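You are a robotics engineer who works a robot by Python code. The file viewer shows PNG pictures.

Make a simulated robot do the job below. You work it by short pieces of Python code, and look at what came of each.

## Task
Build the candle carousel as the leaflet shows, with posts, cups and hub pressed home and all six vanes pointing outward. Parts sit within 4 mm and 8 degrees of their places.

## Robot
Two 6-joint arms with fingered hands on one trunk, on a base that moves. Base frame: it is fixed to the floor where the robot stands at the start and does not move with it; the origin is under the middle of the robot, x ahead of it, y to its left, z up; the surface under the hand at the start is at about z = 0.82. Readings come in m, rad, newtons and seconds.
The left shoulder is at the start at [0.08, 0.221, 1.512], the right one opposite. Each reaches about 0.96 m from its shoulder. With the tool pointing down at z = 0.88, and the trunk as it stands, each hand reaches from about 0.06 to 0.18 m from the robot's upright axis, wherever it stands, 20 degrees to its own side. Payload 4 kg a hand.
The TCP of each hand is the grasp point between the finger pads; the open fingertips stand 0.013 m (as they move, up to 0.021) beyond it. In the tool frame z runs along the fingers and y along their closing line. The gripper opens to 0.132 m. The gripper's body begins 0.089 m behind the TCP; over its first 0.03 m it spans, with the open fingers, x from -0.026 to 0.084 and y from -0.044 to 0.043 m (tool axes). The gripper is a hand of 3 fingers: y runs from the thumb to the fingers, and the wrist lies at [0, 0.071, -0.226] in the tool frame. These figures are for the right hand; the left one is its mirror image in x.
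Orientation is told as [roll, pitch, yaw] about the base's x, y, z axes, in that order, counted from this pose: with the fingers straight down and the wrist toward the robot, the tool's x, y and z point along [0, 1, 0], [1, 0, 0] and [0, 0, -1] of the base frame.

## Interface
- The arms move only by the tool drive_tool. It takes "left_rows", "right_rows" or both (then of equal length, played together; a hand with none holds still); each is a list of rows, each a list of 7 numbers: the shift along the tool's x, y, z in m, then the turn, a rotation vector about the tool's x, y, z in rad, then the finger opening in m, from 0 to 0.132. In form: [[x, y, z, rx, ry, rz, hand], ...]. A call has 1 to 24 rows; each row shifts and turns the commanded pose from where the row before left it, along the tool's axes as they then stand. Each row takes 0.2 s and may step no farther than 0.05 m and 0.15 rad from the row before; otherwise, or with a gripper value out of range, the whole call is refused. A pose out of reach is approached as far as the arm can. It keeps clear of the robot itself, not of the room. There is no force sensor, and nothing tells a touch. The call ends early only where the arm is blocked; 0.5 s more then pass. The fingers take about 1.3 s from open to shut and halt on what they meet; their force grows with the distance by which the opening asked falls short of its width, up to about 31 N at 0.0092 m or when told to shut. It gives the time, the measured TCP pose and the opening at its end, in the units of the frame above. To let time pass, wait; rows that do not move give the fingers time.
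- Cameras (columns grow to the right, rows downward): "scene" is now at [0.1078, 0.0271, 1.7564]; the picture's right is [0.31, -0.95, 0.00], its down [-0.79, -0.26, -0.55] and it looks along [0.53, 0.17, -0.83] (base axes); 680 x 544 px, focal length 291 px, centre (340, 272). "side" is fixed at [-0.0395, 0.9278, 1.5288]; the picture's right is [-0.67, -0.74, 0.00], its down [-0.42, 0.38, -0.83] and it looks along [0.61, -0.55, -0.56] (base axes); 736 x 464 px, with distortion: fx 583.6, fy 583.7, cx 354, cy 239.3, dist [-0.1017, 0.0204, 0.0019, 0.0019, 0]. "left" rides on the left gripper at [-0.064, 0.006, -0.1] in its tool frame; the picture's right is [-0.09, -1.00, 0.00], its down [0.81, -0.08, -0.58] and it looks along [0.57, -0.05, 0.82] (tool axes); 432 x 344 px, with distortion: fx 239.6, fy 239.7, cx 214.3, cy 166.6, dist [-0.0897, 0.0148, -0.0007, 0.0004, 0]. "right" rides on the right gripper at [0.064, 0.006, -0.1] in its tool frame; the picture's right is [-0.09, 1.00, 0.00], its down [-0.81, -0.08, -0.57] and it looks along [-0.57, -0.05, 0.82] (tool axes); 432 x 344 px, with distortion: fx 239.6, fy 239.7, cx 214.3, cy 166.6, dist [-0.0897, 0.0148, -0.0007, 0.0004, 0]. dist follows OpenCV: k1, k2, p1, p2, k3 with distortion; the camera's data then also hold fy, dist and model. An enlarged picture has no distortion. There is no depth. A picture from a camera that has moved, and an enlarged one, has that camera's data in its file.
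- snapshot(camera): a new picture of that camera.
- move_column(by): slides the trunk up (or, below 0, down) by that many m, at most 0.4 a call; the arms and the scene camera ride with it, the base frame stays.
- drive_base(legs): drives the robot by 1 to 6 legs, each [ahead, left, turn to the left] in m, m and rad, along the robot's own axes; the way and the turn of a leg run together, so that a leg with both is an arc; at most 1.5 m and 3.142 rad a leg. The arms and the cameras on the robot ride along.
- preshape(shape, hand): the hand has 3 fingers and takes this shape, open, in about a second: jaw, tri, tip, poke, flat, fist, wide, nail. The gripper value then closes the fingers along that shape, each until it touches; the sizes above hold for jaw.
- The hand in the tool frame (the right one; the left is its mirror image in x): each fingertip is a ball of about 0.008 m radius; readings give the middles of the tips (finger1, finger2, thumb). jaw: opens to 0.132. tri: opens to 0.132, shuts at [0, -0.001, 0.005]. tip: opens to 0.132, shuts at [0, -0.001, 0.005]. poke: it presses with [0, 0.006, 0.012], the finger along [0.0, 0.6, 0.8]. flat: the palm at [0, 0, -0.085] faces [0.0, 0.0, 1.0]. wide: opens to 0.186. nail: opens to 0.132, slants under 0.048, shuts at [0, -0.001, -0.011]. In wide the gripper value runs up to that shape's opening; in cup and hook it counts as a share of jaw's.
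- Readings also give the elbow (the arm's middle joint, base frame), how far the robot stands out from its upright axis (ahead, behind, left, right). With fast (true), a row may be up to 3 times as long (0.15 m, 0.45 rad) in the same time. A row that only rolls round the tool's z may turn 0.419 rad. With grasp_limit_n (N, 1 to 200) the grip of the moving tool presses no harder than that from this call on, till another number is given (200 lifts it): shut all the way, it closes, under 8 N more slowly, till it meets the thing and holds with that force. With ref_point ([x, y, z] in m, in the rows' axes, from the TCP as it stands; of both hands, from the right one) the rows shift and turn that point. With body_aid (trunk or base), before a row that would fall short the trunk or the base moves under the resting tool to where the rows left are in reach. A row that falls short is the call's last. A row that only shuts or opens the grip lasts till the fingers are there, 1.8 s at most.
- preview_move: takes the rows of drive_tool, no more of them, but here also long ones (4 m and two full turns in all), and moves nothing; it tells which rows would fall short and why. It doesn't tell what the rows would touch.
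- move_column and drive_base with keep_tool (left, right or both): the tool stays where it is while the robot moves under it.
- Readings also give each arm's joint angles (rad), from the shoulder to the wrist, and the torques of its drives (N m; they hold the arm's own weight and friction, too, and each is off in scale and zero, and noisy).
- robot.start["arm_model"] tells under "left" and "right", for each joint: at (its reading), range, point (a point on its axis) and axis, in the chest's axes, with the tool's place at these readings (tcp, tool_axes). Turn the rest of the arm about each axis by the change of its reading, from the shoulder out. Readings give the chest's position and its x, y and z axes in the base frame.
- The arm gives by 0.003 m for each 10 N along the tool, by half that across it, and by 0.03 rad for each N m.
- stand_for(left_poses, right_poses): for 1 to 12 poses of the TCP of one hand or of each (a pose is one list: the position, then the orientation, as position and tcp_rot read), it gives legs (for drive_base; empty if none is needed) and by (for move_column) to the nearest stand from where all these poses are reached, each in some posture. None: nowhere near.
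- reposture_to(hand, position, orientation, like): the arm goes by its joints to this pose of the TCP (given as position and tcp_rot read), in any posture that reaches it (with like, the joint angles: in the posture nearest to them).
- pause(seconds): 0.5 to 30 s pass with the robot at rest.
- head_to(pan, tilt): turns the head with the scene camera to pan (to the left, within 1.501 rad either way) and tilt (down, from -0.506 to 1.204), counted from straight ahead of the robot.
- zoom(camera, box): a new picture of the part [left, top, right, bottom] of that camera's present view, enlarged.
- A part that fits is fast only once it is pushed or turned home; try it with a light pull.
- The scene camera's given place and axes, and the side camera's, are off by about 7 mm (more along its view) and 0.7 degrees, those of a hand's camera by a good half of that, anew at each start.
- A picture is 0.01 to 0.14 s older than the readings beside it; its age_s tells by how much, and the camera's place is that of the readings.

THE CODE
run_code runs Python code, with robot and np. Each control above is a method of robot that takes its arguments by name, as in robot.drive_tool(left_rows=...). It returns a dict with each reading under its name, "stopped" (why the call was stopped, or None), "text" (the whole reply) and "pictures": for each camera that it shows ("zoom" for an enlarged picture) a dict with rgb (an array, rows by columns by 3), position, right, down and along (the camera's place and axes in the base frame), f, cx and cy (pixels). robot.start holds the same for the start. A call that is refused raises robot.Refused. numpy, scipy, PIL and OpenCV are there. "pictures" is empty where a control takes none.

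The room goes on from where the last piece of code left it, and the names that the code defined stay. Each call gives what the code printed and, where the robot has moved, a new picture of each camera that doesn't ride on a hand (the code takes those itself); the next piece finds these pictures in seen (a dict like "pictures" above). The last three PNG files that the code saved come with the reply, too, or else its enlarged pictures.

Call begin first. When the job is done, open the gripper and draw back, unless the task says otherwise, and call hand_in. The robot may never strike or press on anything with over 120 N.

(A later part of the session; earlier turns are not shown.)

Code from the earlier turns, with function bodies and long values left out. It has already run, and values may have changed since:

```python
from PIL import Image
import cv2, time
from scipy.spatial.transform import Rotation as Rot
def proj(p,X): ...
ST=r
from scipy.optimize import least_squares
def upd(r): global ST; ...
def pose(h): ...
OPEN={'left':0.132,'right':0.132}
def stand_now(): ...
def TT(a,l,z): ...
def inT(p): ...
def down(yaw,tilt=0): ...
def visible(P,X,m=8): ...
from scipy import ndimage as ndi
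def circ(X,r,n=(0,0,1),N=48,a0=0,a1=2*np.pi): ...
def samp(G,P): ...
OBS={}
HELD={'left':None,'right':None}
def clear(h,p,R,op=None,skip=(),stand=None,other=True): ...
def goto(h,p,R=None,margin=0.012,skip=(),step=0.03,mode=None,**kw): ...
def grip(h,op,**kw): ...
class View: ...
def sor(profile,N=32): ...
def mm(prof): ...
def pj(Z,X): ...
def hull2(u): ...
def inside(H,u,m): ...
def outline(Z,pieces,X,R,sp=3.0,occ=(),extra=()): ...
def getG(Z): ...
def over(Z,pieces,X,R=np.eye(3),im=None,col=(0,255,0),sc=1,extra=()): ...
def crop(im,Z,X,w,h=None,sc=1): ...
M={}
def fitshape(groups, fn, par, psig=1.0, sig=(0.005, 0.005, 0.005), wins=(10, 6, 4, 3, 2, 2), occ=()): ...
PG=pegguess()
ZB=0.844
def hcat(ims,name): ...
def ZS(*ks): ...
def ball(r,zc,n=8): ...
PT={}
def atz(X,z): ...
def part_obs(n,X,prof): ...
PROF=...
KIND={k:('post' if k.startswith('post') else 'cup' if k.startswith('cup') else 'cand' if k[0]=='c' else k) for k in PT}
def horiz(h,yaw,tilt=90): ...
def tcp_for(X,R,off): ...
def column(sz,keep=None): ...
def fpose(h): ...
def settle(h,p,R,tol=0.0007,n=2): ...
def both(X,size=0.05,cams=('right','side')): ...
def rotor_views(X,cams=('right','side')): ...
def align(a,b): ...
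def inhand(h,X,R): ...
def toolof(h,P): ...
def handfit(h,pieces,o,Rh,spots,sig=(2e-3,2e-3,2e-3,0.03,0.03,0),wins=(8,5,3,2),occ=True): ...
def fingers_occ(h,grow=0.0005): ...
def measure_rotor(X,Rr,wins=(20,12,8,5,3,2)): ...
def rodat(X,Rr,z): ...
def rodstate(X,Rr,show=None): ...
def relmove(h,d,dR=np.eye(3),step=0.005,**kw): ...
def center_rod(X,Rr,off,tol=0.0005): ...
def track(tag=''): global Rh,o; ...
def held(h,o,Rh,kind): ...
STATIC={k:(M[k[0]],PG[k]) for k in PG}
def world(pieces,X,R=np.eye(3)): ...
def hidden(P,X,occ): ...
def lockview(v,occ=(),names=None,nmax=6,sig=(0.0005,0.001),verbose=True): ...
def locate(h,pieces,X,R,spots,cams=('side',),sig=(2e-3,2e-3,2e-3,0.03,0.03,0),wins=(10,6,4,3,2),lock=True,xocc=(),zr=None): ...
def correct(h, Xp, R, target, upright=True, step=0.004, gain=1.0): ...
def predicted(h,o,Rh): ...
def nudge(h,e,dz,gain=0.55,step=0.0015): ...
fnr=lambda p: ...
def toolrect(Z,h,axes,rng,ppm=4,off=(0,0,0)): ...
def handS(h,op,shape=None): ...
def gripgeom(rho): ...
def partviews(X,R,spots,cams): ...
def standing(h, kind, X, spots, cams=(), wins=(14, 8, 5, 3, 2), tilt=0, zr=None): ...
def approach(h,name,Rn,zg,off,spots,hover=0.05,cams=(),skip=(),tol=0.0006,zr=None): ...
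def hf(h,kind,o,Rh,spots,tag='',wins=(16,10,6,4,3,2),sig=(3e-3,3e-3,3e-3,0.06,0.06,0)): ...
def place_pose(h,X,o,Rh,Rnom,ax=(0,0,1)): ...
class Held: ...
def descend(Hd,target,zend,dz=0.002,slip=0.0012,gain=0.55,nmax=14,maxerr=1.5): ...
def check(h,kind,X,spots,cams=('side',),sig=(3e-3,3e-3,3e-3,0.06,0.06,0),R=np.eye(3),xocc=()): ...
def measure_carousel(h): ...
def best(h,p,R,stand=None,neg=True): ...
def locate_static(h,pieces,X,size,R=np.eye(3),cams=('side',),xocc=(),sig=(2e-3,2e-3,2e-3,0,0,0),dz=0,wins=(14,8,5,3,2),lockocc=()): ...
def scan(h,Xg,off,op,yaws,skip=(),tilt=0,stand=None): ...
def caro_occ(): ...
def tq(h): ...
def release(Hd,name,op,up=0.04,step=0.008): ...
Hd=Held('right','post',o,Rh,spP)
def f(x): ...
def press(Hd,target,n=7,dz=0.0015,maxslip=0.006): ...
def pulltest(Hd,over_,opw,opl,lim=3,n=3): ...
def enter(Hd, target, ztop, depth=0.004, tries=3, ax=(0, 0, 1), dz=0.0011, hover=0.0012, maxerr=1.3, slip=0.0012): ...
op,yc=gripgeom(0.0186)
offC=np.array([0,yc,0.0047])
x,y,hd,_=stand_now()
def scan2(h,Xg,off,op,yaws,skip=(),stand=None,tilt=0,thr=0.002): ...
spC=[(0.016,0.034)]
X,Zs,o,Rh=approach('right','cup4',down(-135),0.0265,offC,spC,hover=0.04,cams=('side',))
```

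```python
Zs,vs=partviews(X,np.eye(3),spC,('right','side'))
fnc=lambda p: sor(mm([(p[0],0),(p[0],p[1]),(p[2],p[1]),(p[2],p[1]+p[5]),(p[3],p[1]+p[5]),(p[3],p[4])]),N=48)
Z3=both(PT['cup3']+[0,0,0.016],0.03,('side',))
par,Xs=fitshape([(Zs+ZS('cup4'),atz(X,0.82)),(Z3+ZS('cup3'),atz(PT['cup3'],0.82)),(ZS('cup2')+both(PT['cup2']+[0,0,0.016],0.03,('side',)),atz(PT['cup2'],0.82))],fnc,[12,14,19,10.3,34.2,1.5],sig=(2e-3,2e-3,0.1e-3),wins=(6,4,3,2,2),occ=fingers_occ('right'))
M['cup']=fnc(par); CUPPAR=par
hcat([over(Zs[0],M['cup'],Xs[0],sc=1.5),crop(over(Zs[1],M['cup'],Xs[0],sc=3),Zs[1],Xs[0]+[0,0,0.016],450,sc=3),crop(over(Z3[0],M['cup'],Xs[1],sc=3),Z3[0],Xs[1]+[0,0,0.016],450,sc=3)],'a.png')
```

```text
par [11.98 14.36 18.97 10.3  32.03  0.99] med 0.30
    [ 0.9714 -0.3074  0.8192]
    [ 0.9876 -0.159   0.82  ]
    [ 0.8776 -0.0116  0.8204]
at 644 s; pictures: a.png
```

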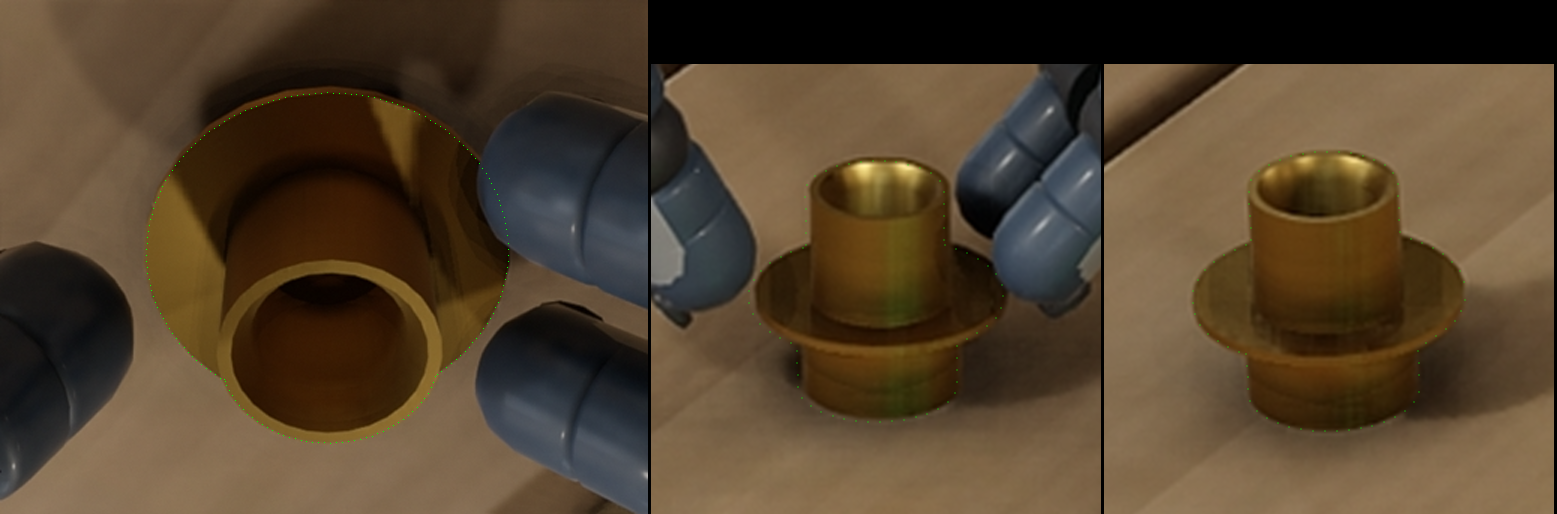

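```python
import inspect
print(list(OBS.keys())); print({k:np.round(inT(v),4) for k,v in PT.items()}); print(PROF); print(KIND); print(offC,spC,CUPPAR); print(o,Rh); print(list(STATIC.keys())); print(OPEN,HELD)
print(inT(pose('right')[0]), pose('right')[1]); print(ST.keys())
```

```text
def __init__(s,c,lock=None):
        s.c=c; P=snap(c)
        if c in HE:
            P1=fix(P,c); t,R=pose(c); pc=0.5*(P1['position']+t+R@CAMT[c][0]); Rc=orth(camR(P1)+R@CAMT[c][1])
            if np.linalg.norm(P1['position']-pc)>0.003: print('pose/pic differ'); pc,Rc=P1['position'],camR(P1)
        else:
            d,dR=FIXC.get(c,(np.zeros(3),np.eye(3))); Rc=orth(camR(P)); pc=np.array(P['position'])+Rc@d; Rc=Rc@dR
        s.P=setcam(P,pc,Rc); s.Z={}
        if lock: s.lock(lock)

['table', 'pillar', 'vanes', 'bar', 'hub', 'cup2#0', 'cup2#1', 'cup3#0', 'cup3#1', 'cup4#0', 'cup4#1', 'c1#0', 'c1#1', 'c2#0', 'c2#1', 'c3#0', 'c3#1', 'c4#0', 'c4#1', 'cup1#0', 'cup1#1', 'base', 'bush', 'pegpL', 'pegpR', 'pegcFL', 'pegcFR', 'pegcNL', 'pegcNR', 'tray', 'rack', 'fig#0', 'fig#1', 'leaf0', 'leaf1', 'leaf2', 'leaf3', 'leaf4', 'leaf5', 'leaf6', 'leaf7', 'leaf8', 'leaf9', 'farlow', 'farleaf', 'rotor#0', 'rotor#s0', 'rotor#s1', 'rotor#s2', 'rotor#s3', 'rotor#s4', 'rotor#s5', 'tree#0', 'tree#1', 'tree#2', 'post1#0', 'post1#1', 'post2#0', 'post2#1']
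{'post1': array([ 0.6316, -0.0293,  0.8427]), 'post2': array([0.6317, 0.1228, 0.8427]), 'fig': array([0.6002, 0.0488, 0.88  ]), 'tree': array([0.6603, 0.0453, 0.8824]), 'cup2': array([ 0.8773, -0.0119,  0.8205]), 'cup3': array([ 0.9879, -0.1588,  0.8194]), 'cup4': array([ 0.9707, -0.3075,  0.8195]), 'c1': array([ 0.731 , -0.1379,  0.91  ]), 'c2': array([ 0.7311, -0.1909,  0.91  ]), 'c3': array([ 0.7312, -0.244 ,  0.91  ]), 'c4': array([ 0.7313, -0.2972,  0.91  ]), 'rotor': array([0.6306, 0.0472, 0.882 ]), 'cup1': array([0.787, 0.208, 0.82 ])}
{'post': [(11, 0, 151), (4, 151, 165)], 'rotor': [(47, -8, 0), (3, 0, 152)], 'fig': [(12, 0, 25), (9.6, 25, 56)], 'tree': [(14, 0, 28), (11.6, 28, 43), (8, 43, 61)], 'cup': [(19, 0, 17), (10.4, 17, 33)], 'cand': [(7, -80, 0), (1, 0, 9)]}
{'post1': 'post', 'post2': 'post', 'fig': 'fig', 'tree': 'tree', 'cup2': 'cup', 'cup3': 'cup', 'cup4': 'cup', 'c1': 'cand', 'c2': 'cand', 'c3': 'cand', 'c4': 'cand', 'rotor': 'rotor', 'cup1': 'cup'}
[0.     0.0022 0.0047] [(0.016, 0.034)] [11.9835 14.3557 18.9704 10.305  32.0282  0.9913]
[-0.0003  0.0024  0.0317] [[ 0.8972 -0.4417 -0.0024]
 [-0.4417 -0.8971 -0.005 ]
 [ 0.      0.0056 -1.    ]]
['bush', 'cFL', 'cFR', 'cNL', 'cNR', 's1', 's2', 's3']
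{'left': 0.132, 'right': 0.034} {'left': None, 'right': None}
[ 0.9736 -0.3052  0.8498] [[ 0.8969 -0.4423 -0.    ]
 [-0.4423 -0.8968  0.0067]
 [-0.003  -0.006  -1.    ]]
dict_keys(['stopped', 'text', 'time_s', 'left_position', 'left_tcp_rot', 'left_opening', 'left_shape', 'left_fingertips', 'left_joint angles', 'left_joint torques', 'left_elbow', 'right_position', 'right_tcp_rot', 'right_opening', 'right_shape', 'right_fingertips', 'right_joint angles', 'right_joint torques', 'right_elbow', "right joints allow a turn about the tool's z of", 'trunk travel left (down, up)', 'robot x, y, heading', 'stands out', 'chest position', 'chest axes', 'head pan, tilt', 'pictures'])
at 644 s; pictures: none, as the robot has not moved
```

```python
Hd=Held('right','cup',o,Rh,spC)
Hd.see('pre',lock=False)
print(grip('right',0.022)); print(grip('right',0.012,grasp_limit_n=12)); upd(robot.pause(seconds=0.5))
Hd.see('closed',lock=False)
relmove('right',[0,0,0.02],step=0.005)
part_obs('cup4',None,None)
Hd.see('lifted',lock=False)
hcat(Hd.pics(),'a.png')
```

```text
pre      t=644.2 part [ 0.9703 -0.3065  0.8187] tilt [ 4.1 -3.1] | in hand [-1.6  2.7 30.2] [ 0.087 -0.018 -0.996] op 0.0342 locks 0
0.0217
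0.0149
closed   t=646.9 part [ 0.9705 -0.3046  0.8193] tilt [ 2.8 -7.7] | in hand [-2.7  1.4 29.5] [ 0.127  0.056 -0.99 ] op 0.014 locks 0
lifted   t=648.2 part [ 0.9698 -0.3038  0.8401] tilt [ 3.5 -8.3] | in hand [-3.   1.5 29.6] [ 0.143  0.052 -0.988] op 0.0137 locks 0
at 648 s; pictures: scene, side, a.png
```

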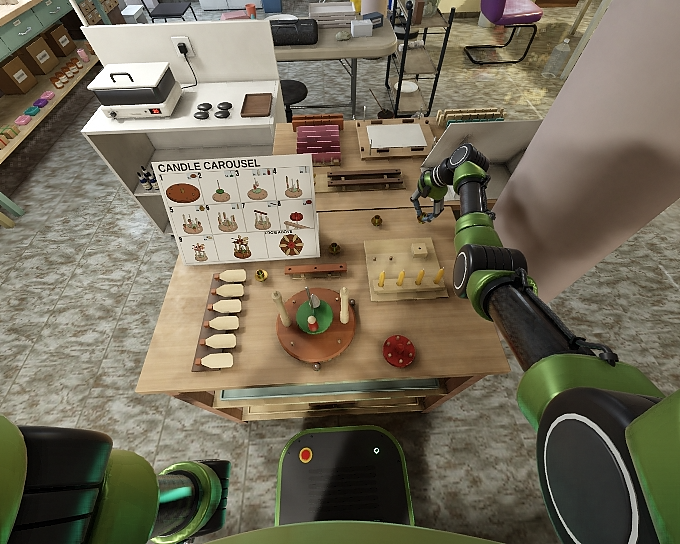

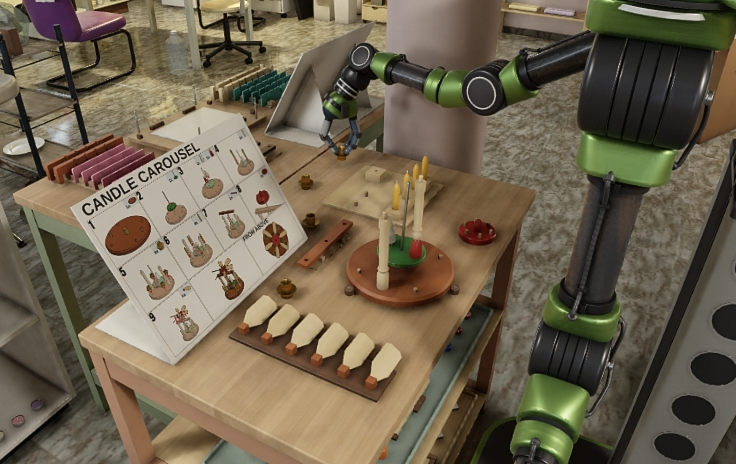

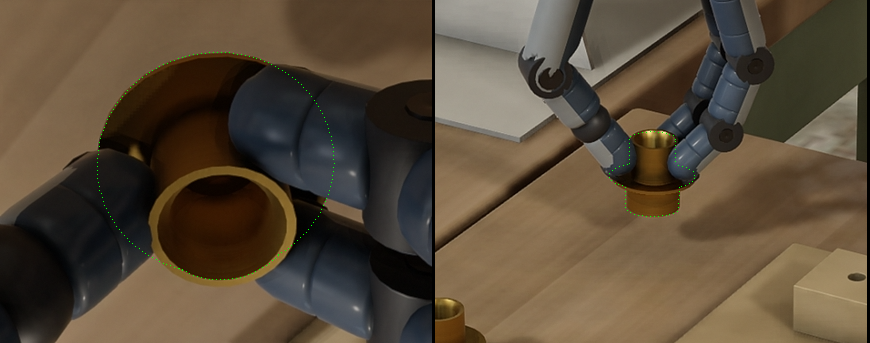

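```python
Image.fromarray(cv2.resize(Hd.Zs[0]['rgb'],None,fx=2.5,fy=2.5,interpolation=cv2.INTER_CUBIC)).save('a.png')
```

```text
at 648 s; pictures: a.png
```

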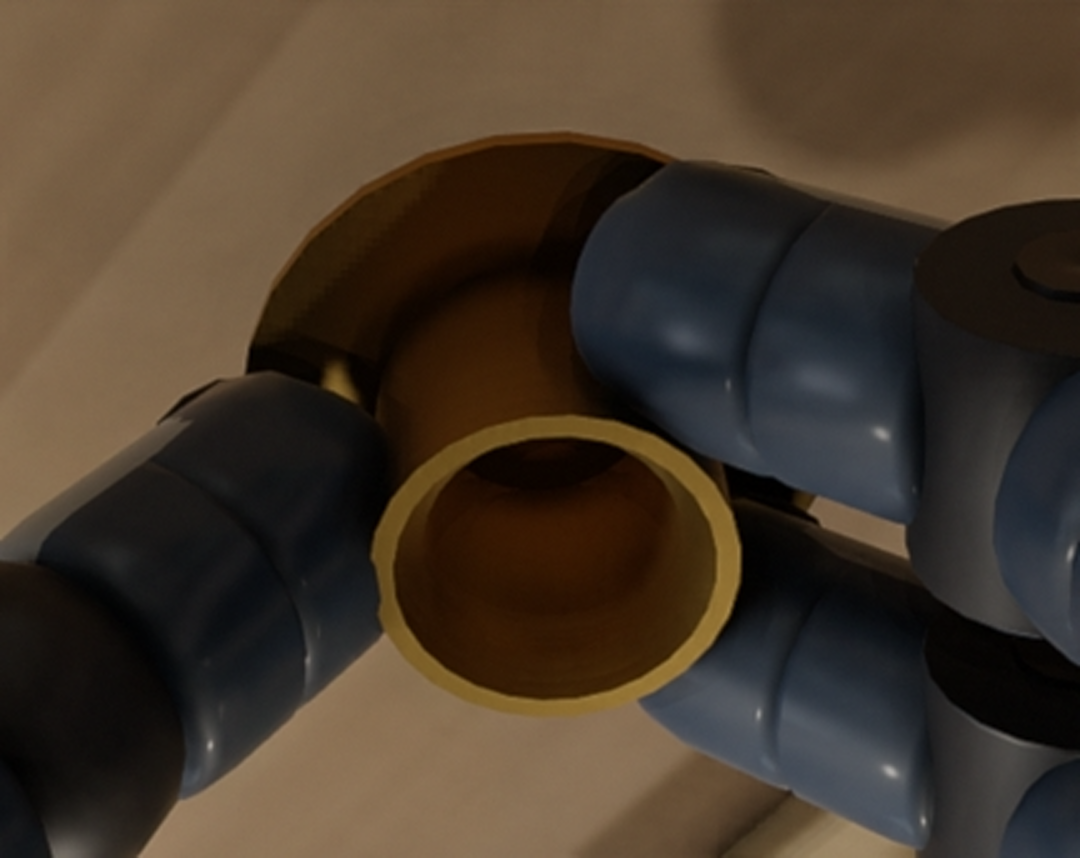

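```python
def ringpts(Z,X,R,rings,w,occ=()):
    if 'Y' not in Z:
        f=Z['rgb'].astype(float); Y=ndi.gaussian_filter(np.log(f[...,1]+8)*1.6-np.log(f[...,2]+8)*0.8,1.0); Z['Y']=np.gradient(Y)
    gy,gx=Z['Y']; out=[]; Ho=[hull2(pj(Z,p)) for p in occ]
    for c,sg in rings:
        W=c@R.T+X; u=pj(Z,W); T=np.roll(u,-1,0)-np.roll(u,1,0); n=np.c_[T[:,1],-T[:,0]]; n/=np.linalg.norm(n,axis=1)[:,None]
        if (n*(u-u.mean(0))).sum()<0: n=-n
        s=np.arange(-w,w+0.01,0.25); Q=u[:,None]+n[:,None]*s[None,:,None]
        g=sg*(ndi.map_coordinates(gx,[Q[...,1],Q[...,0]],order=1,mode='nearest')*n[:,None,0]+ndi.map_coordinates(gy,[Q[...,1],Q[...,0]],order=1,mode='nearest')*n[:,None,1])
        j=(g*np.exp(-0.35*(s/w)**2)).argmax(1); gm=g[np.arange(len(j)),j]; ok=(j>0)&(j<len(s)-1)&(gm>0.03)
        for G in Ho: ok&=~inside(G,u,2)
        out.append((Z,c[ok],n[ok],(u+n*s[j][:,None])[ok],np.sqrt(np.minimum(gm[ok]/0.15,1))))
    return out
RINGS={'cup':[(circ([0,0,0.03203],0.0103,N=72),-1),(circ([0,0,0.03203],0.009,N=72),1)]}
def fit(Zs,pieces,X,R=np.eye(3),sig=(5e-3,5e-3,5e-3,0,0,0),wins=(10,6,3,2),occ=(),extra=(),zr=None,quiet=False):
    X=np.array(X,float); X0=X.copy(); Rs=R.copy(); sig=np.array(sig,float); free=sig>0; x=np.zeros(6)
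    rings=[r for k in RINGS if M.get(k) is pieces for r in RINGS[k]]
    for w in wins:
        ob=[]
        for Z in Zs:
            P3,N=outline(Z,pieces,X,R,occ=occ,extra=extra)
            near=rings and Z['f']/np.linalg.norm(X-Z['position'])>3000
            if near:
                ob+=ringpts(Z,X,R,rings,w)
                k=P3[:,2]<rings[0][0][0,2]-0.0005; P3,N=P3[k],N[k]
                if w>4:
                    k=~inside(hull2(pj(Z,rings[0][0]@R.T+X)),pj(Z,P3@R.T+X),25); P3,N=P3[k],N[k]
            if zr is not None: k=(P3[:,2]>=zr[0])&(P3[:,2]<=zr[1]); P3,N=P3[k],N[k]
            if len(P3)==0: continue
            u=pj(Z,P3@R.T+X); gx,gy=getG(Z); s=np.arange(-w,w+0.01,0.25); Q=u[:,None]+N[:,None]*s[None,:,None]
            g=np.linalg.norm(samp(gx,Q)*N[:,None,0,None]+samp(gy,Q)*N[:,None,1,None],axis=-1)
            j=(g*np.exp(-0.5*(s/w)**2*0.7)).argmax(1); gm=g[np.arange(len(j)),j]; ok=(j>0)&(j<len(s)-1)&(gm>0.08)
            ob.append((Z,P3[ok],N[ok],(u+N*s[j][:,None])[ok],np.sqrt(np.minimum(gm[ok]/0.5,1))))
        def f(y):
            x[free]=y; Rn=Rot.from_rotvec(x[3:]).as_matrix()@Rs
            return np.r_[np.concatenate([((pj(Z,P3@Rn.T+X0+x[:3])-e)*N).sum(1)*wt for Z,P3,N,e,wt in ob if len(P3)])/max(0.7,w/4),y/sig[free]*2]
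        o=least_squares(f,x[free].copy(),loss='cauchy',f_scale=1.0,x_scale=1e-3); x[free]=o.x
        X=X0+x[:3]; R=Rot.from_rotvec(x[3:]).as_matrix()@Rs
    if not quiet: print('  fit',inT(X),'axis',inT(R[:,2]),'n',[len(a[1]) for a in ob],'med px %.2f'%np.median(abs(o.fun)*0.7))
    return X,R
_over=over if '_over' not in globals() else _over
def over(Z,pieces,X,R=np.eye(3),im=None,col=(0,255,0),sc=1,extra=()):
    ex=list(extra)+[r[0] for k in RINGS if M.get(k) is pieces and Z['f']/np.linalg.norm(X-Z['position'])>3000 for r in RINGS[k]]
    return _over(Z,pieces,X,R,im,col,sc,ex)
Hd.o=o.copy(); Hd.Rh=Rh.copy()
for i in range(3): Hd.see('lifted',lock=False,wins=(18,12,8,5,3,2))
print([Z['f']/np.linalg.norm(Hd.X-Z['position']) for Z in Hd.Zs])
hcat([cv2.resize(i,None,fx=2,fy=2,interpolation=cv2.INTER_NEAREST) for i in Hd.pics()],'a.png')
```

```text
lifted   t=648.2 part [ 0.9712 -0.3066  0.8407] tilt [-0.3 -1.3] | in hand [-0.   2.5 29. ] [ 0.01   0.012 -1.   ] op 0.0137 locks 0
lifted   t=648.2 part [ 0.9712 -0.3064  0.8406] tilt [-0.2 -1.6] | in hand [-0.1  2.3 29.1] [ 0.015  0.017 -1.   ] op 0.0137 locks 0
lifted   t=648.2 part [ 0.9712 -0.3065  0.8406] tilt [-0.1 -1.6] | in hand [-0.2  2.4 29. ] [ 0.016  0.014 -1.   ] op 0.0137 locks 0
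[np.float64(5637.909274644846), np.float64(2213.6148400823886)]
at 648 s; pictures: a.png
```

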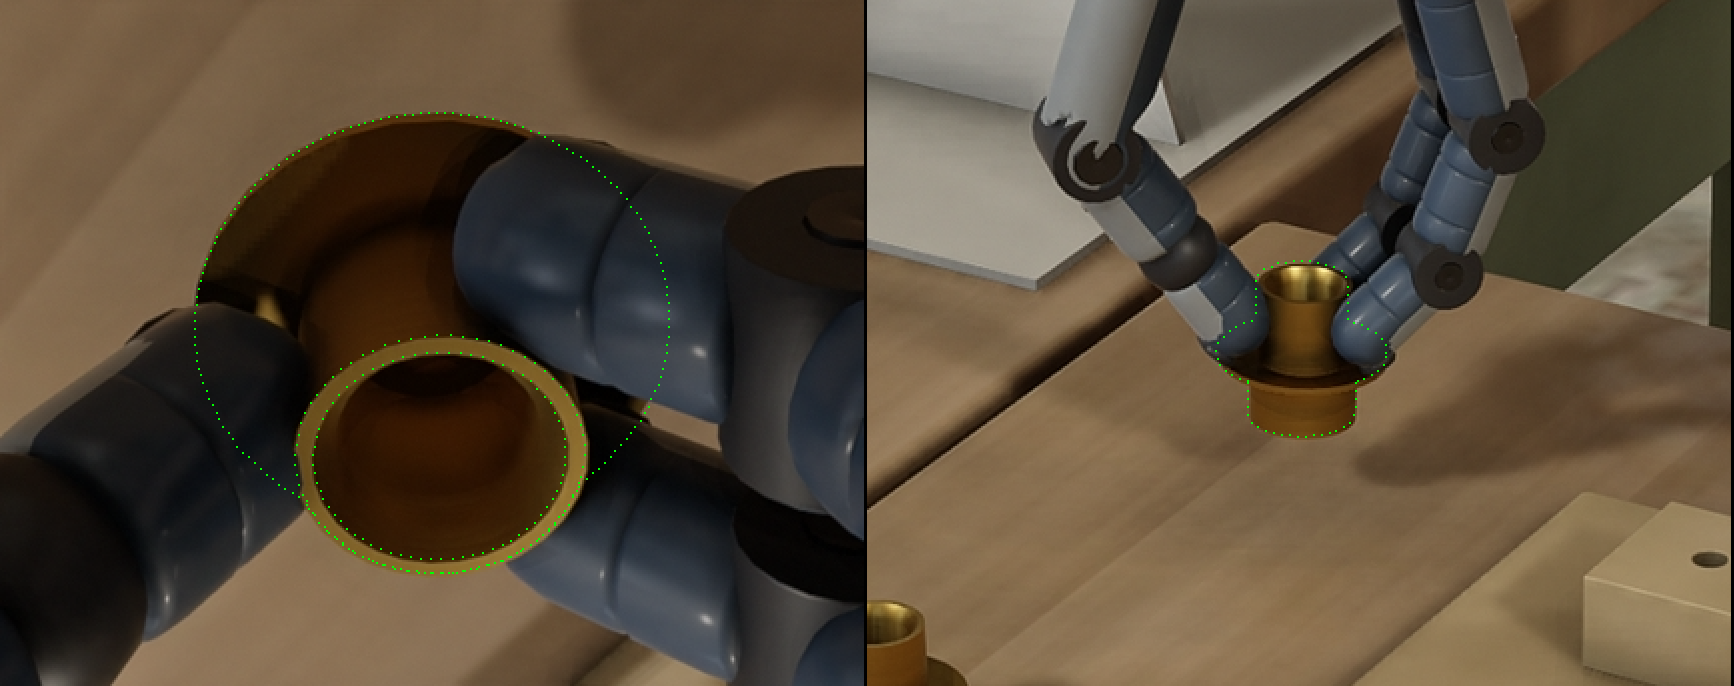

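```python
src=inspect.getsource(fit).replace("Z['f']/np.linalg.norm(X-Z['position'])>3000","np.linalg.norm(X-Z['position'])<0.25"); exec(src)
def over(Z,pieces,X,R=np.eye(3),im=None,col=(0,255,0),sc=1,extra=()):
    ex=list(extra)+[r[0] for k in RINGS if M.get(k) is pieces and np.linalg.norm(X-Z['position'])<0.25 for r in RINGS[k]]
    return _over(Z,pieces,X,R,im,col,sc,ex)
relmove('right',[0,0,0.06],step=0.02)
x,y,hd,s0=stand_now()
for sz in (1.32,1.40,1.46,1.52,1.56):
    print(sz,[round(best('right',TT(*P_),down(yw),(x,y,hd,sz))[0],2) for P_,yw in [((0.97,-0.305,0.93),-135),((0.9,-0.22,0.97),-125),((0.8,-0.1,0.97),-120),((0.6911,-0.0127,0.97),-120),((0.6911,-0.0127,0.87),-120)]])
print(inT(PG['cFR']))
```

```text
1.32 [np.float64(0.58), np.float64(0.31), np.float64(0.23), np.float64(0.21), np.float64(0.42)]
1.4 [np.float64(0.73), np.float64(0.47), np.float64(0.4), np.float64(0.4), np.float64(0.51)]
1.46 [np.float64(0.39), np.float64(0.6), np.float64(0.54), np.float64(0.47), np.float64(0.58)]
1.52 [-9, np.float64(0.74), np.float64(0.68), np.float64(0.54), np.float64(0.59)]
1.56 [-9, np.float64(0.83), np.float64(0.78), np.float64(0.58), np.float64(0.62)]
[ 0.6911 -0.0127  0.8514]
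at 649 s; pictures: scene, side
```

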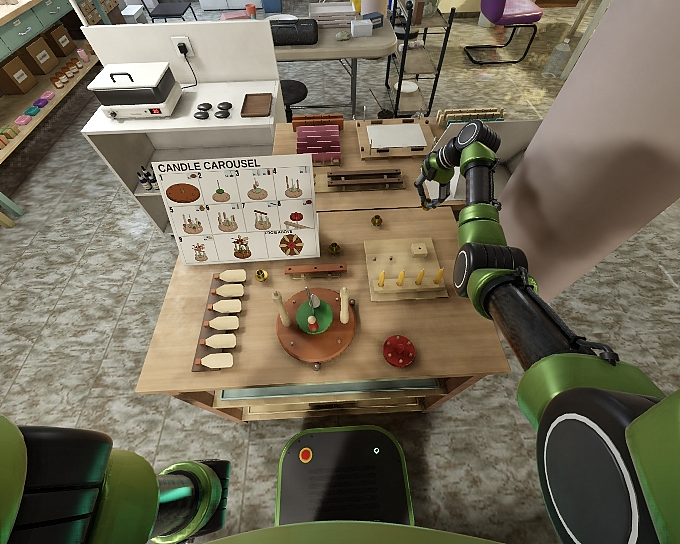

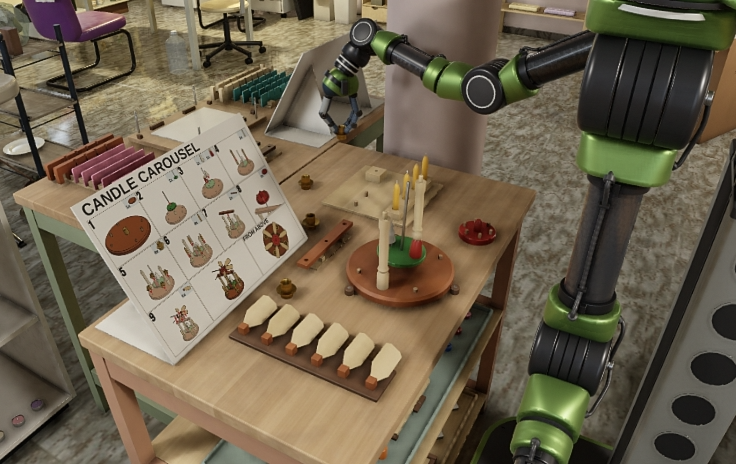

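```python
column(1.42,keep='right')
goto('right',TT(0.86,-0.16,0.985),down(-125))
column(1.52,keep='right')
Hd.see('carry',lock=False)
Hd.to(TT(0.72,-0.03,0.93),down(-120))
Hd.see('near')
hcat(Hd.pics(),'a.png')
P=robot.zoom(camera='side',box=[120,230,250,350])['pictures']['zoom']; Image.fromarray(P['rgb']).save('b.png')
```

```text
carry    t=656.2 part [ 0.8604 -0.1627  0.954 ] tilt [ 1.5 -0.8] | in hand [ 0.1  2.  28.7] [ 0.034 -0.    -0.999] op 0.0136 locks 0
near     t=659.0 part [ 0.7189 -0.0296  0.9336] tilt [ 1.  -2.2] | in hand [-1.1  1.4 28.8] [ 0.06   0.028 -0.998] op 0.0136 locks 4
at 659 s; pictures: scene, side, a.png, b.png
```

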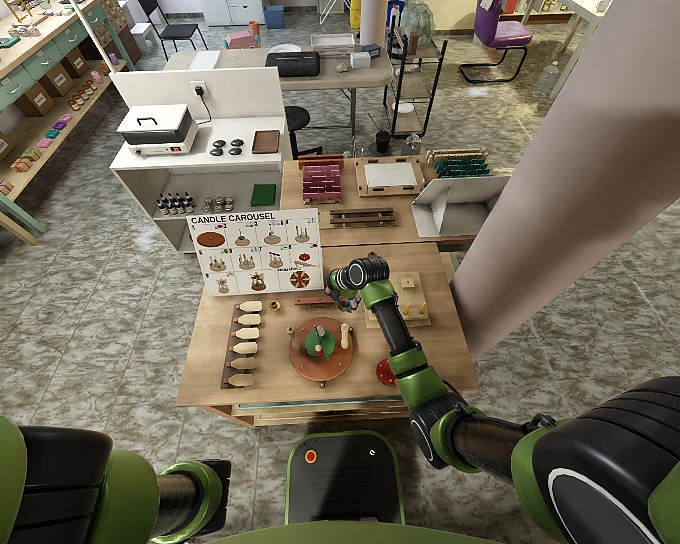

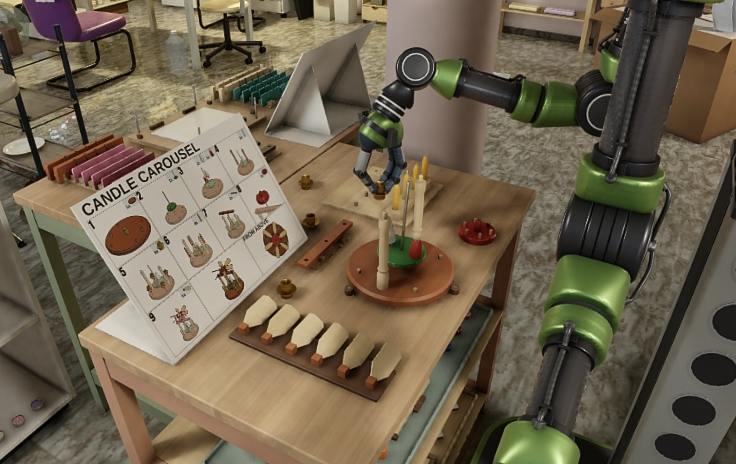

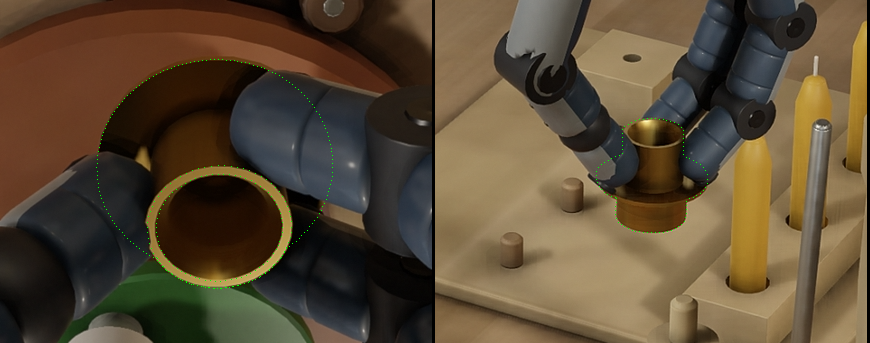

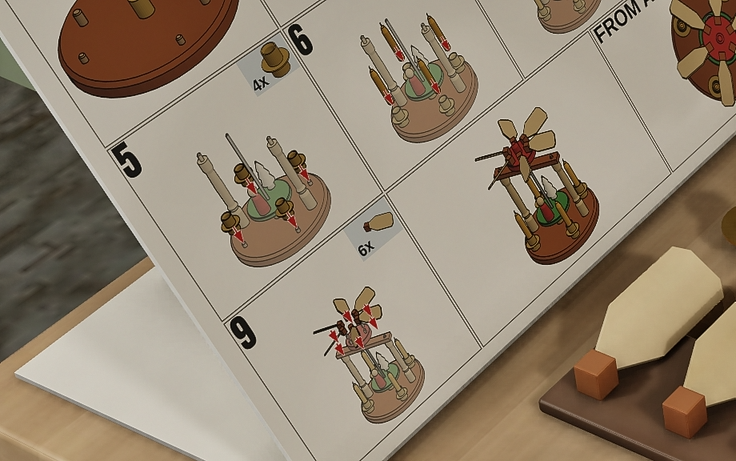

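```python
Hd.xocc=caro_occ()
tg=PG['cFR'].copy()
Hd.to(tg+[0,0,0.022],down(-120),step=0.015,margin=0.006)
Hd.see('hover')
ST_cFR=STATIC.pop('cFR')
Hd.to(tg+[0,0,0.005],down(-120),step=0.006,margin=0.003,skip=('pegcFR',))
Hd.see('hover'); Hd.center(tg+[0,0,0.003])
hcat([cv2.resize(i,None,fx=2,fy=2,interpolation=cv2.INTER_CUBIC) for i in Hd.pics()],'a.png')
```

```text
hover    t=660.6 part [ 0.6899 -0.0116  0.8739] tilt [-1.1  0.2] | in hand [-1.1  1.4 29.3] [ 0.053  0.027 -0.998] op 0.0137 locks 2
Traceback (most recent call last):
  File "code115", line 6, in <module>
    Hd.to(tg+[0,0,0.005],down(-120),step=0.006,margin=0.003,skip=('pegcFR',))
    ~~~~~^^^^^^^^^^^^^^^^^^^^^^^^^^^^^^^^^^^^^^^^^^^^^^^^^^^^^^^^^^^^^^^^^^^^
  File "code70", line 26, in to
    p,R=place_pose(s.h,X,s.o,s.Rh,Rnom,ax); return goto(s.h,p,R,**kw)
                                                   ~~~~^^^^^^^^^^^^^^
  File "code26", line 82, in goto
    raise Exception(f'no safe path {info}')
Exception: no safe path [('l', (0.0019, 'base'), np.float64(0.537), np.float64(0.02)), ('j', (0.0019, 'base'), np.float64(0.537), np.float64(0.06))]
at 661 s; pictures: scene, side, 2887_zoom.png, 2888_zoom.png, 2890_zoom.png
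```

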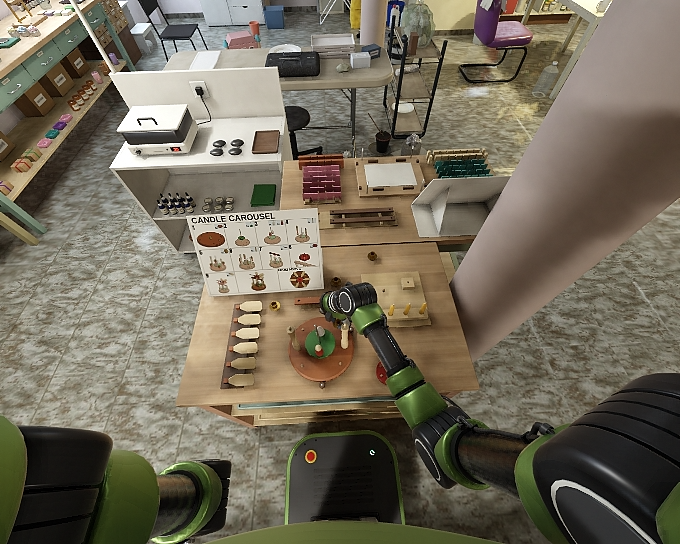

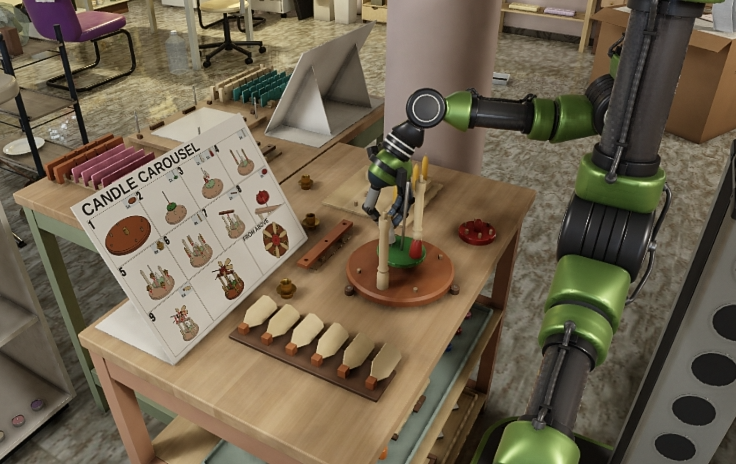

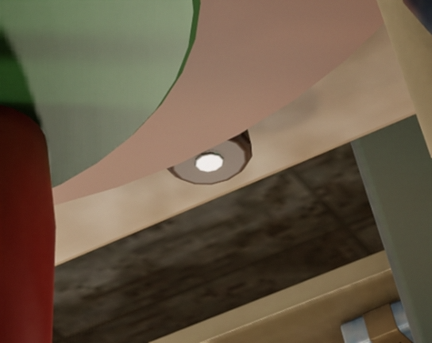

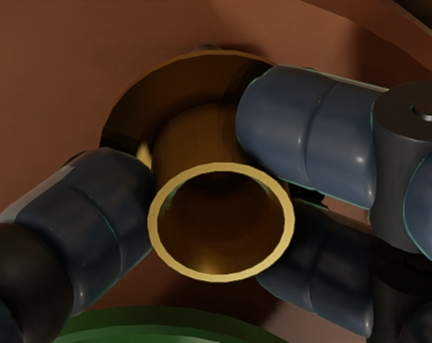

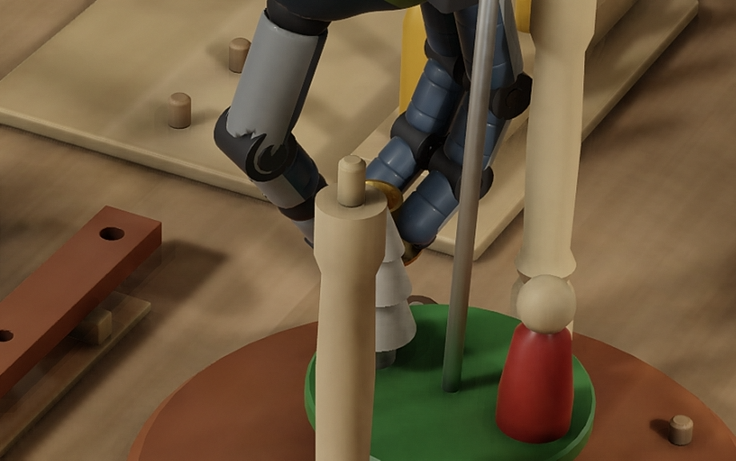

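```python
v=View('right'); im=cv2.resize(v.P['rgb'],None,fx=2.5,fy=2.5,interpolation=cv2.INTER_CUBIC)
for k,(pcs,X_) in STATIC.items():
    c=np.vstack(pcs).mean(0)+X_
    if visible(v.P,c): cv2.putText(im,k,tuple(((proj(v.P,c)[0]+0.5)*2.5).astype(int)),0,0.6,(0,255,0),1)
Image.fromarray(im).save('a.png')
Z=View('scene').z(tg,57); Image.fromarray(over(Z,M['cup'],Hd.X,Hd.R)).save('b.png')
print(OBS['base'],OBS['vanes'],OBS['hub'],OBS['bar'])
```

```text
('c', 0.6316, 0.0469, 0.108, 0.82, 0.844) ('b', array([0.5 , 0.23, 0.82]), array([0.81, 0.37, 0.87])) ('c', 0.545, -0.165, 0.045, 0.82, 0.87) ('b', array([ 0.785, -0.045,  0.82 ]), array([0.82 , 0.14 , 0.845]))
at 661 s; pictures: a.png, b.png
```

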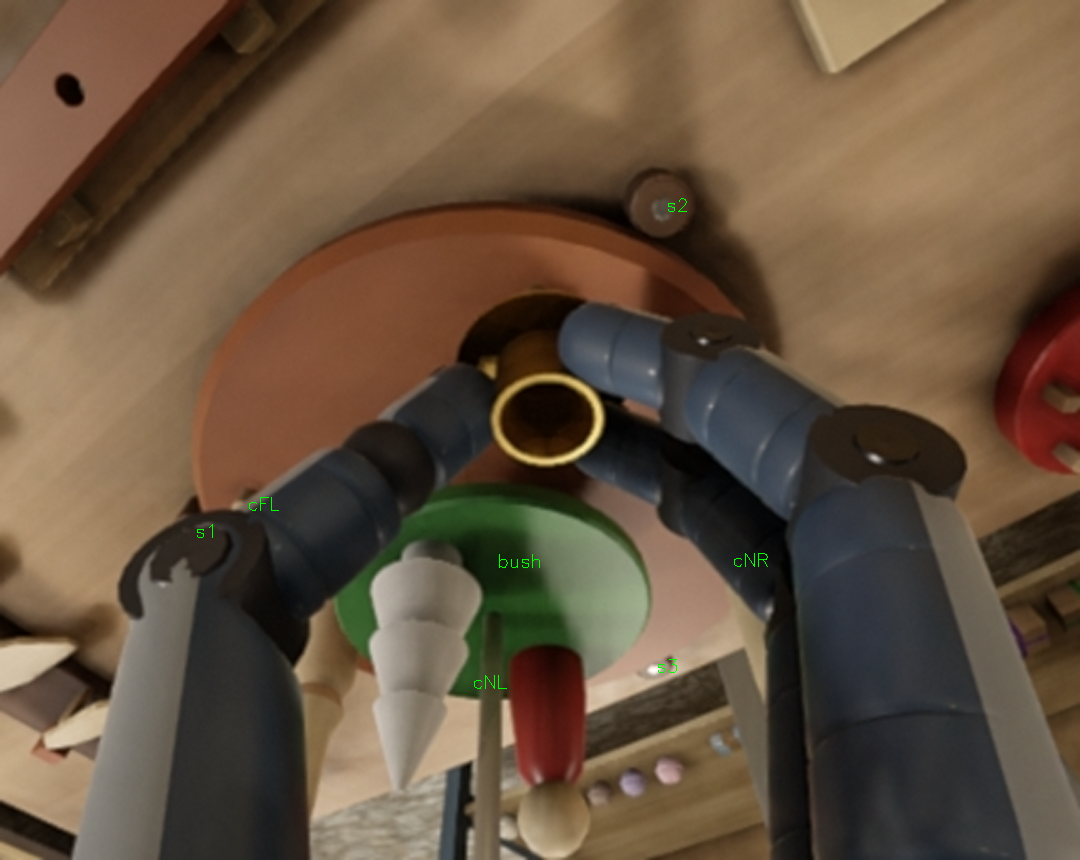

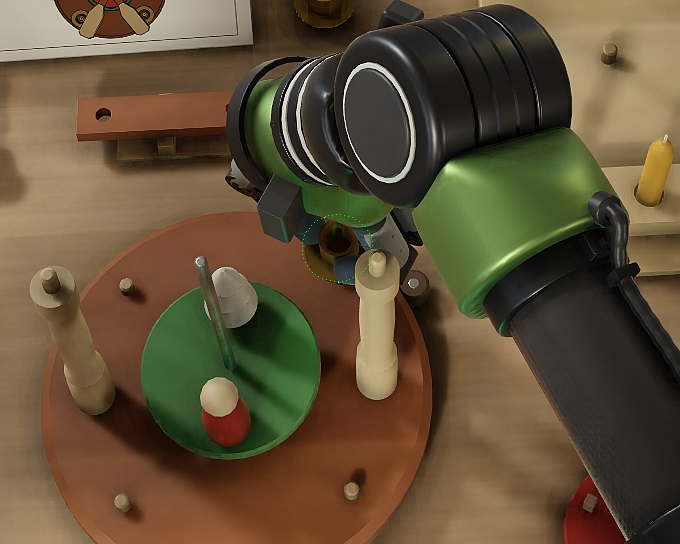

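```python
def infront(Z,occ,X):
    d=np.linalg.norm(X-Z['position']); return [p for p in occ if np.linalg.norm(p-Z['position'],axis=1).min()<d-0.01 and ((p-Z['position'])@Z['along']).min()>0.01]
src=inspect.getsource(fit) if False else src
src=src.replace("extra=(),zr=None,quiet=False):","extra=(),zr=None,quiet=False,xocc=()):").replace("P3,N=outline(Z,pieces,X,R,occ=occ,extra=extra)","P3,N=outline(Z,pieces,X,R,occ=list(occ)+infront(Z,xocc,X),extra=extra)")
exec(src); FITSRC=src
def see(s,tag='',cams=None,lock=True,wins=(12,8,5,3,2),X0=None):
    X,R=predicted(s.h,s.o,s.Rh) if X0 is None else X0; h=s.h; fo=fingers_occ(h); Zs=[]; cams=s.cams if cams is None else cams; s.locks=[]
    for c in (h,)+tuple(cams):
        v=View(c)
        if c!='side' and lock: s.locks+=lockview(v,fo+world(M[s.kind],X,R)+list(s.xocc),sig=(0.0005,0.001) if c!='scene' else (0.002,0.003),nmax=4,verbose=False)
        if c==h: vh=v; t,Rm=toolof(h,v.P); X,R=(t+Rm@s.o,Rm@s.Rh) if X0 is None else X0
        for dz,size in s.spots:
            Y=X+R[:,2]*dz if np.isscalar(dz) else X+R@np.array(dz)
            if visible(v.P,Y): Zs.append(v.z(Y,float(np.clip(size*v.P['f']/np.linalg.norm(Y-v.P['position']),v.P['rgb'].shape[1]/12,150))))
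    X,R=fit(Zs,M[s.kind],X,R,sig=(3e-3,3e-3,3e-3,0.06,0.06,s.yaw),wins=wins,occ=fo,quiet=True,zr=s.zr,xocc=s.xocc)
    s.X,s.R,s.Zs,s.t,s.Rm=X,R,Zs,t,Rm; s.o,s.Rh=Rm.T@(X-t),Rm.T@R; s.register()
    print(f'{tag:8s} t={ST["time_s"]} part',inT(X),'tilt',np.degrees(inT(R[:,2])[:2]).round(1),'| in hand',(s.o*1000).round(1),s.Rh[:,2].round(3),'op',ST[h+'_opening'],'locks',len(s.locks))
    return X,R
Held.see=see
def descend(Hd,target,zend,dz=0.002,slip=0.0012,gain=0.55,nmax=14,maxerr=1.5,block=0.0022):
    o0=Hd.o.copy(); up=Hd.Rh[:,2].copy(); z0=Hd.t[2]; cmd=0; Hd.over=0
    for i in range(nmax):
        rem=Hd.X[2]-zend
        if rem<0.0004: return 'there'
        d=min(dz,rem+0.0002); Hd.step(target,-d,gain); cmd+=d; Hd.see('down'); e=Hd.err(target); Hd.over=cmd-(z0-Hd.t[2])
        if (Hd.o-o0)@up>slip: return 'slid'
        if Hd.over>block: return 'blocked'
        if np.hypot(e[0],e[1])>maxerr: return 'off'
    return 'max'
Hd.cams=()
Hd.see('hover')
Hd.to(tg+[0,0,0.005],down(-120),step=0.006,margin=0.003,skip=('pegcFR','base'))
Hd.see('hover'); Hd.center(tg+[0,0,0.003])
hcat([cv2.resize(i,None,fx=2,fy=2,interpolation=cv2.INTER_CUBIC) for i in Hd.pics()+[over(Z,p_,X_) for Z,p_,X_ in Hd.locks[:1]]],'a.png')
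```

```text
hover    t=660.6 part [ 0.69   -0.0115  0.8737] tilt [-1.4 -0.2] | in hand [-1.   1.3 29.3] [ 0.051  0.035 -0.998] op 0.0137 locks 2
hover    t=661.6 part [ 0.6928 -0.0124  0.8601] tilt [0.  0.5] | in hand [-1.1  1.4 29.2] [ 0.057  0.03  -0.998] op 0.0137 locks 2
centre   t=662.4 part [ 0.6919 -0.0124  0.8559] tilt [0.  0.4] | in hand [-1.1  1.4 29.2] [ 0.058  0.03  -0.998] op 0.0137 locks 2
centre   t=662.9 part [ 0.6914 -0.0124  0.8552] tilt [-0.   0.5] | in hand [-1.1  1.4 29.1] [ 0.058  0.031 -0.998] op 0.0137 locks 2
   err [0.257  0.2884 0.7646]
at 663 s; pictures: scene, side, a.png
```

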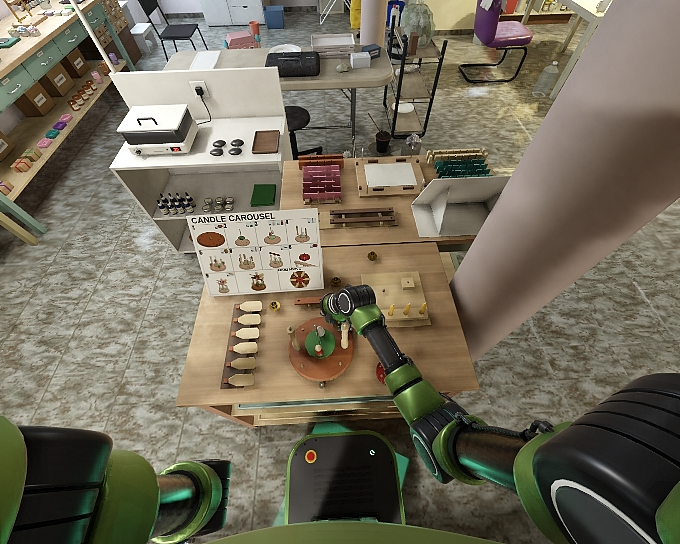

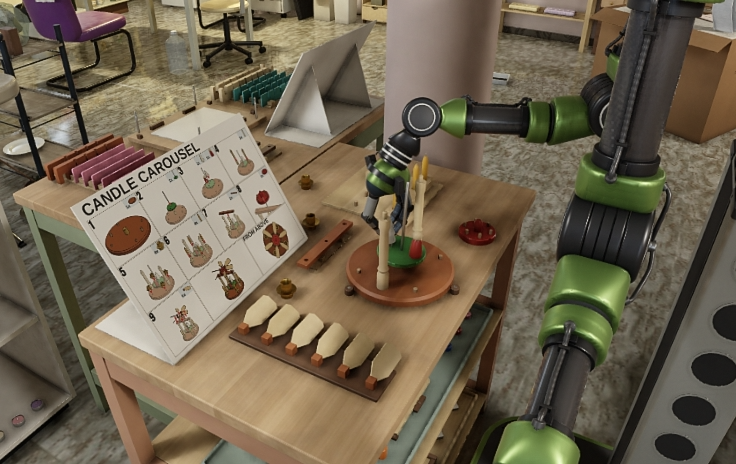

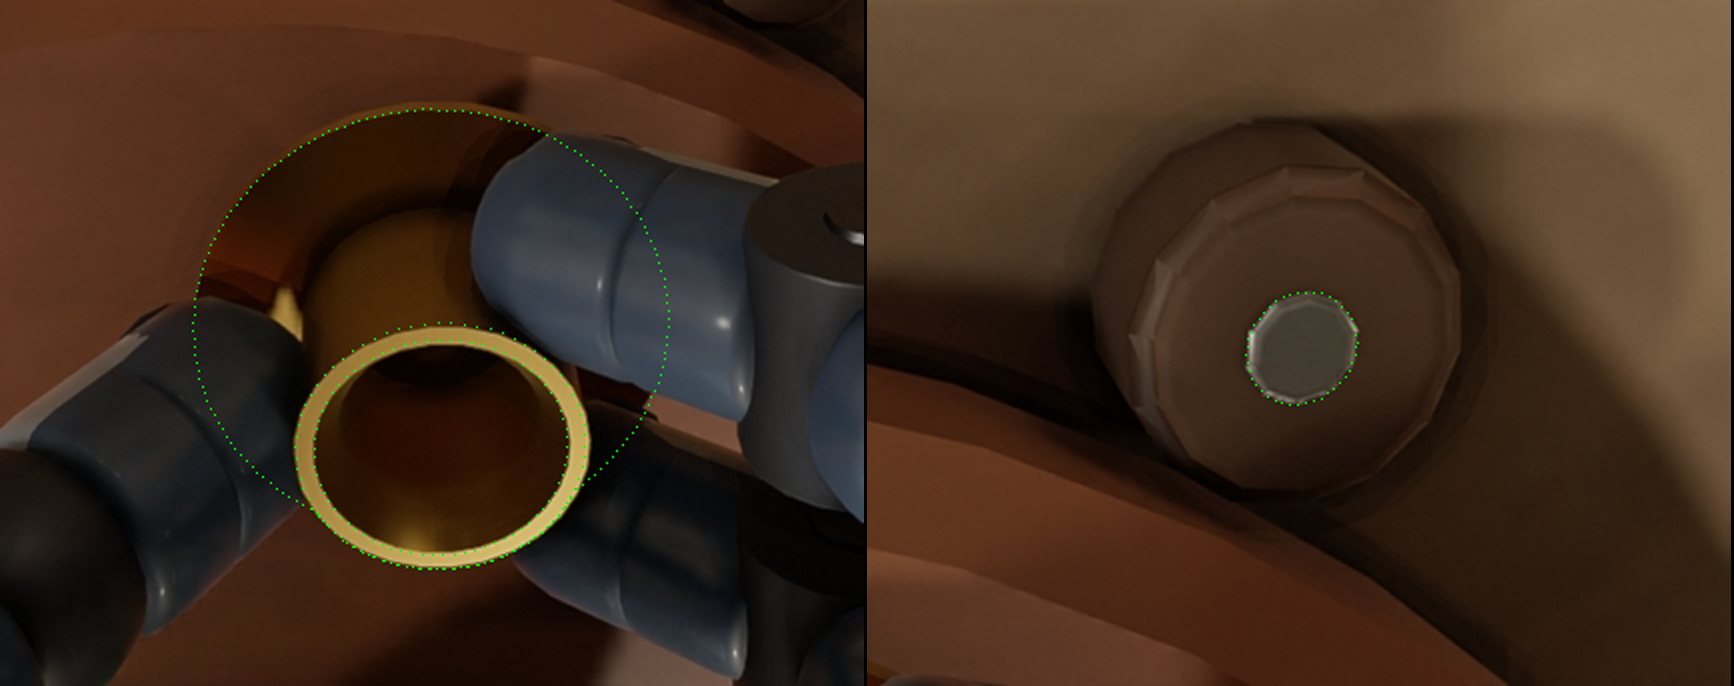

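```python
def ringpts(Z,X,R,rings,w,occ=()):
    if 'Y' not in Z:
        f=Z['rgb'].astype(float); Y=ndi.gaussian_filter(np.log(f[...,1]+8)*1.6-np.log(f[...,2]+8)*0.8,1.0); Z['Y']=np.gradient(Y)
    gy,gx=Z['Y']; out=[]; Ho=[hull2(pj(Z,p)) for p in occ]; cam=R.T@(Z['position']-X); cam=cam[:2]/np.linalg.norm(cam[:2])
    for rg in rings:
        c,sg=rg[:2]; half=len(rg)>2
        W=c@R.T+X; u=pj(Z,W); T=np.roll(u,-1,0)-np.roll(u,1,0); n=np.c_[T[:,1],-T[:,0]]; n/=np.linalg.norm(n,axis=1)[:,None]
        if (n*(u-u.mean(0))).sum()<0: n=-n
        s=np.arange(-w,w+0.01,0.25); Q=u[:,None]+n[:,None]*s[None,:,None]
        g=sg*(ndi.map_coordinates(gx,[Q[...,1],Q[...,0]],order=1,mode='nearest')*n[:,None,0]+ndi.map_coordinates(gy,[Q[...,1],Q[...,0]],order=1,mode='nearest')*n[:,None,1])
        j=(g*np.exp(-0.35*(s/w)**2)).argmax(1); gm=g[np.arange(len(j)),j]; ok=(j>0)&(j<len(s)-1)&(gm>0.02)
        if half:
            ok&=(c[:,:2]@cam)/np.linalg.norm(c[:,:2],axis=1)>rg[2]
            for G in Ho: ok&=~inside(G,u,2)
        out.append((Z,c[ok],n[ok],(u+n*s[j][:,None])[ok],np.sqrt(np.minimum(gm[ok]/0.15,1))))
    return out
RINGS={'cup':[(circ([0,0,0.03203],0.0103,N=72),-1),(circ([0,0,0.03203],0.009,N=72),1),(circ([0,0,0.01535],0.01897,N=120),1,0.1),(circ([0,0,0.01436],0.01897,N=120),-1,0.5)]}
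FITSRC=FITSRC.replace("ob+=ringpts(Z,X,R,rings,w)","ob+=ringpts(Z,X,R,rings,w,occ); continue"); exec(FITSRC)
for i in range(3): Hd.see('hover')
Z=Hd.Zs[0]; f=Z['rgb'].astype(float); Y=ndi.gaussian_filter(np.log(f[...,1]+8)*1.6-np.log(f[...,2]+8)*0.8,1.0); Y=np.uint8(255*(Y-Y.min())/np.ptp(Y))
hcat([cv2.resize(i,None,fx=2,fy=2,interpolation=cv2.INTER_CUBIC) for i in Hd.pics()+[np.dstack([Y]*3)]],'a.png')
```

```text
hover    t=662.9 part [ 0.6923 -0.0139  0.8564] tilt [-0.5  2.6] | in hand [ 0.5  2.3 28. ] [ 0.034  0.004 -0.999] op 0.0137 locks 2
hover    t=662.9 part [ 0.6922 -0.0141  0.8565] tilt [-0.3  2.9] | in hand [ 0.5  2.5 28. ] [ 0.034 -0.003 -0.999] op 0.0137 locks 2
hover    t=662.9 part [ 0.6923 -0.0139  0.8565] tilt [-0.5  2.6] | in hand [ 0.5  2.3 28. ] [ 0.034  0.003 -0.999] op 0.0137 locks 2
at 663 s; pictures: a.png
```

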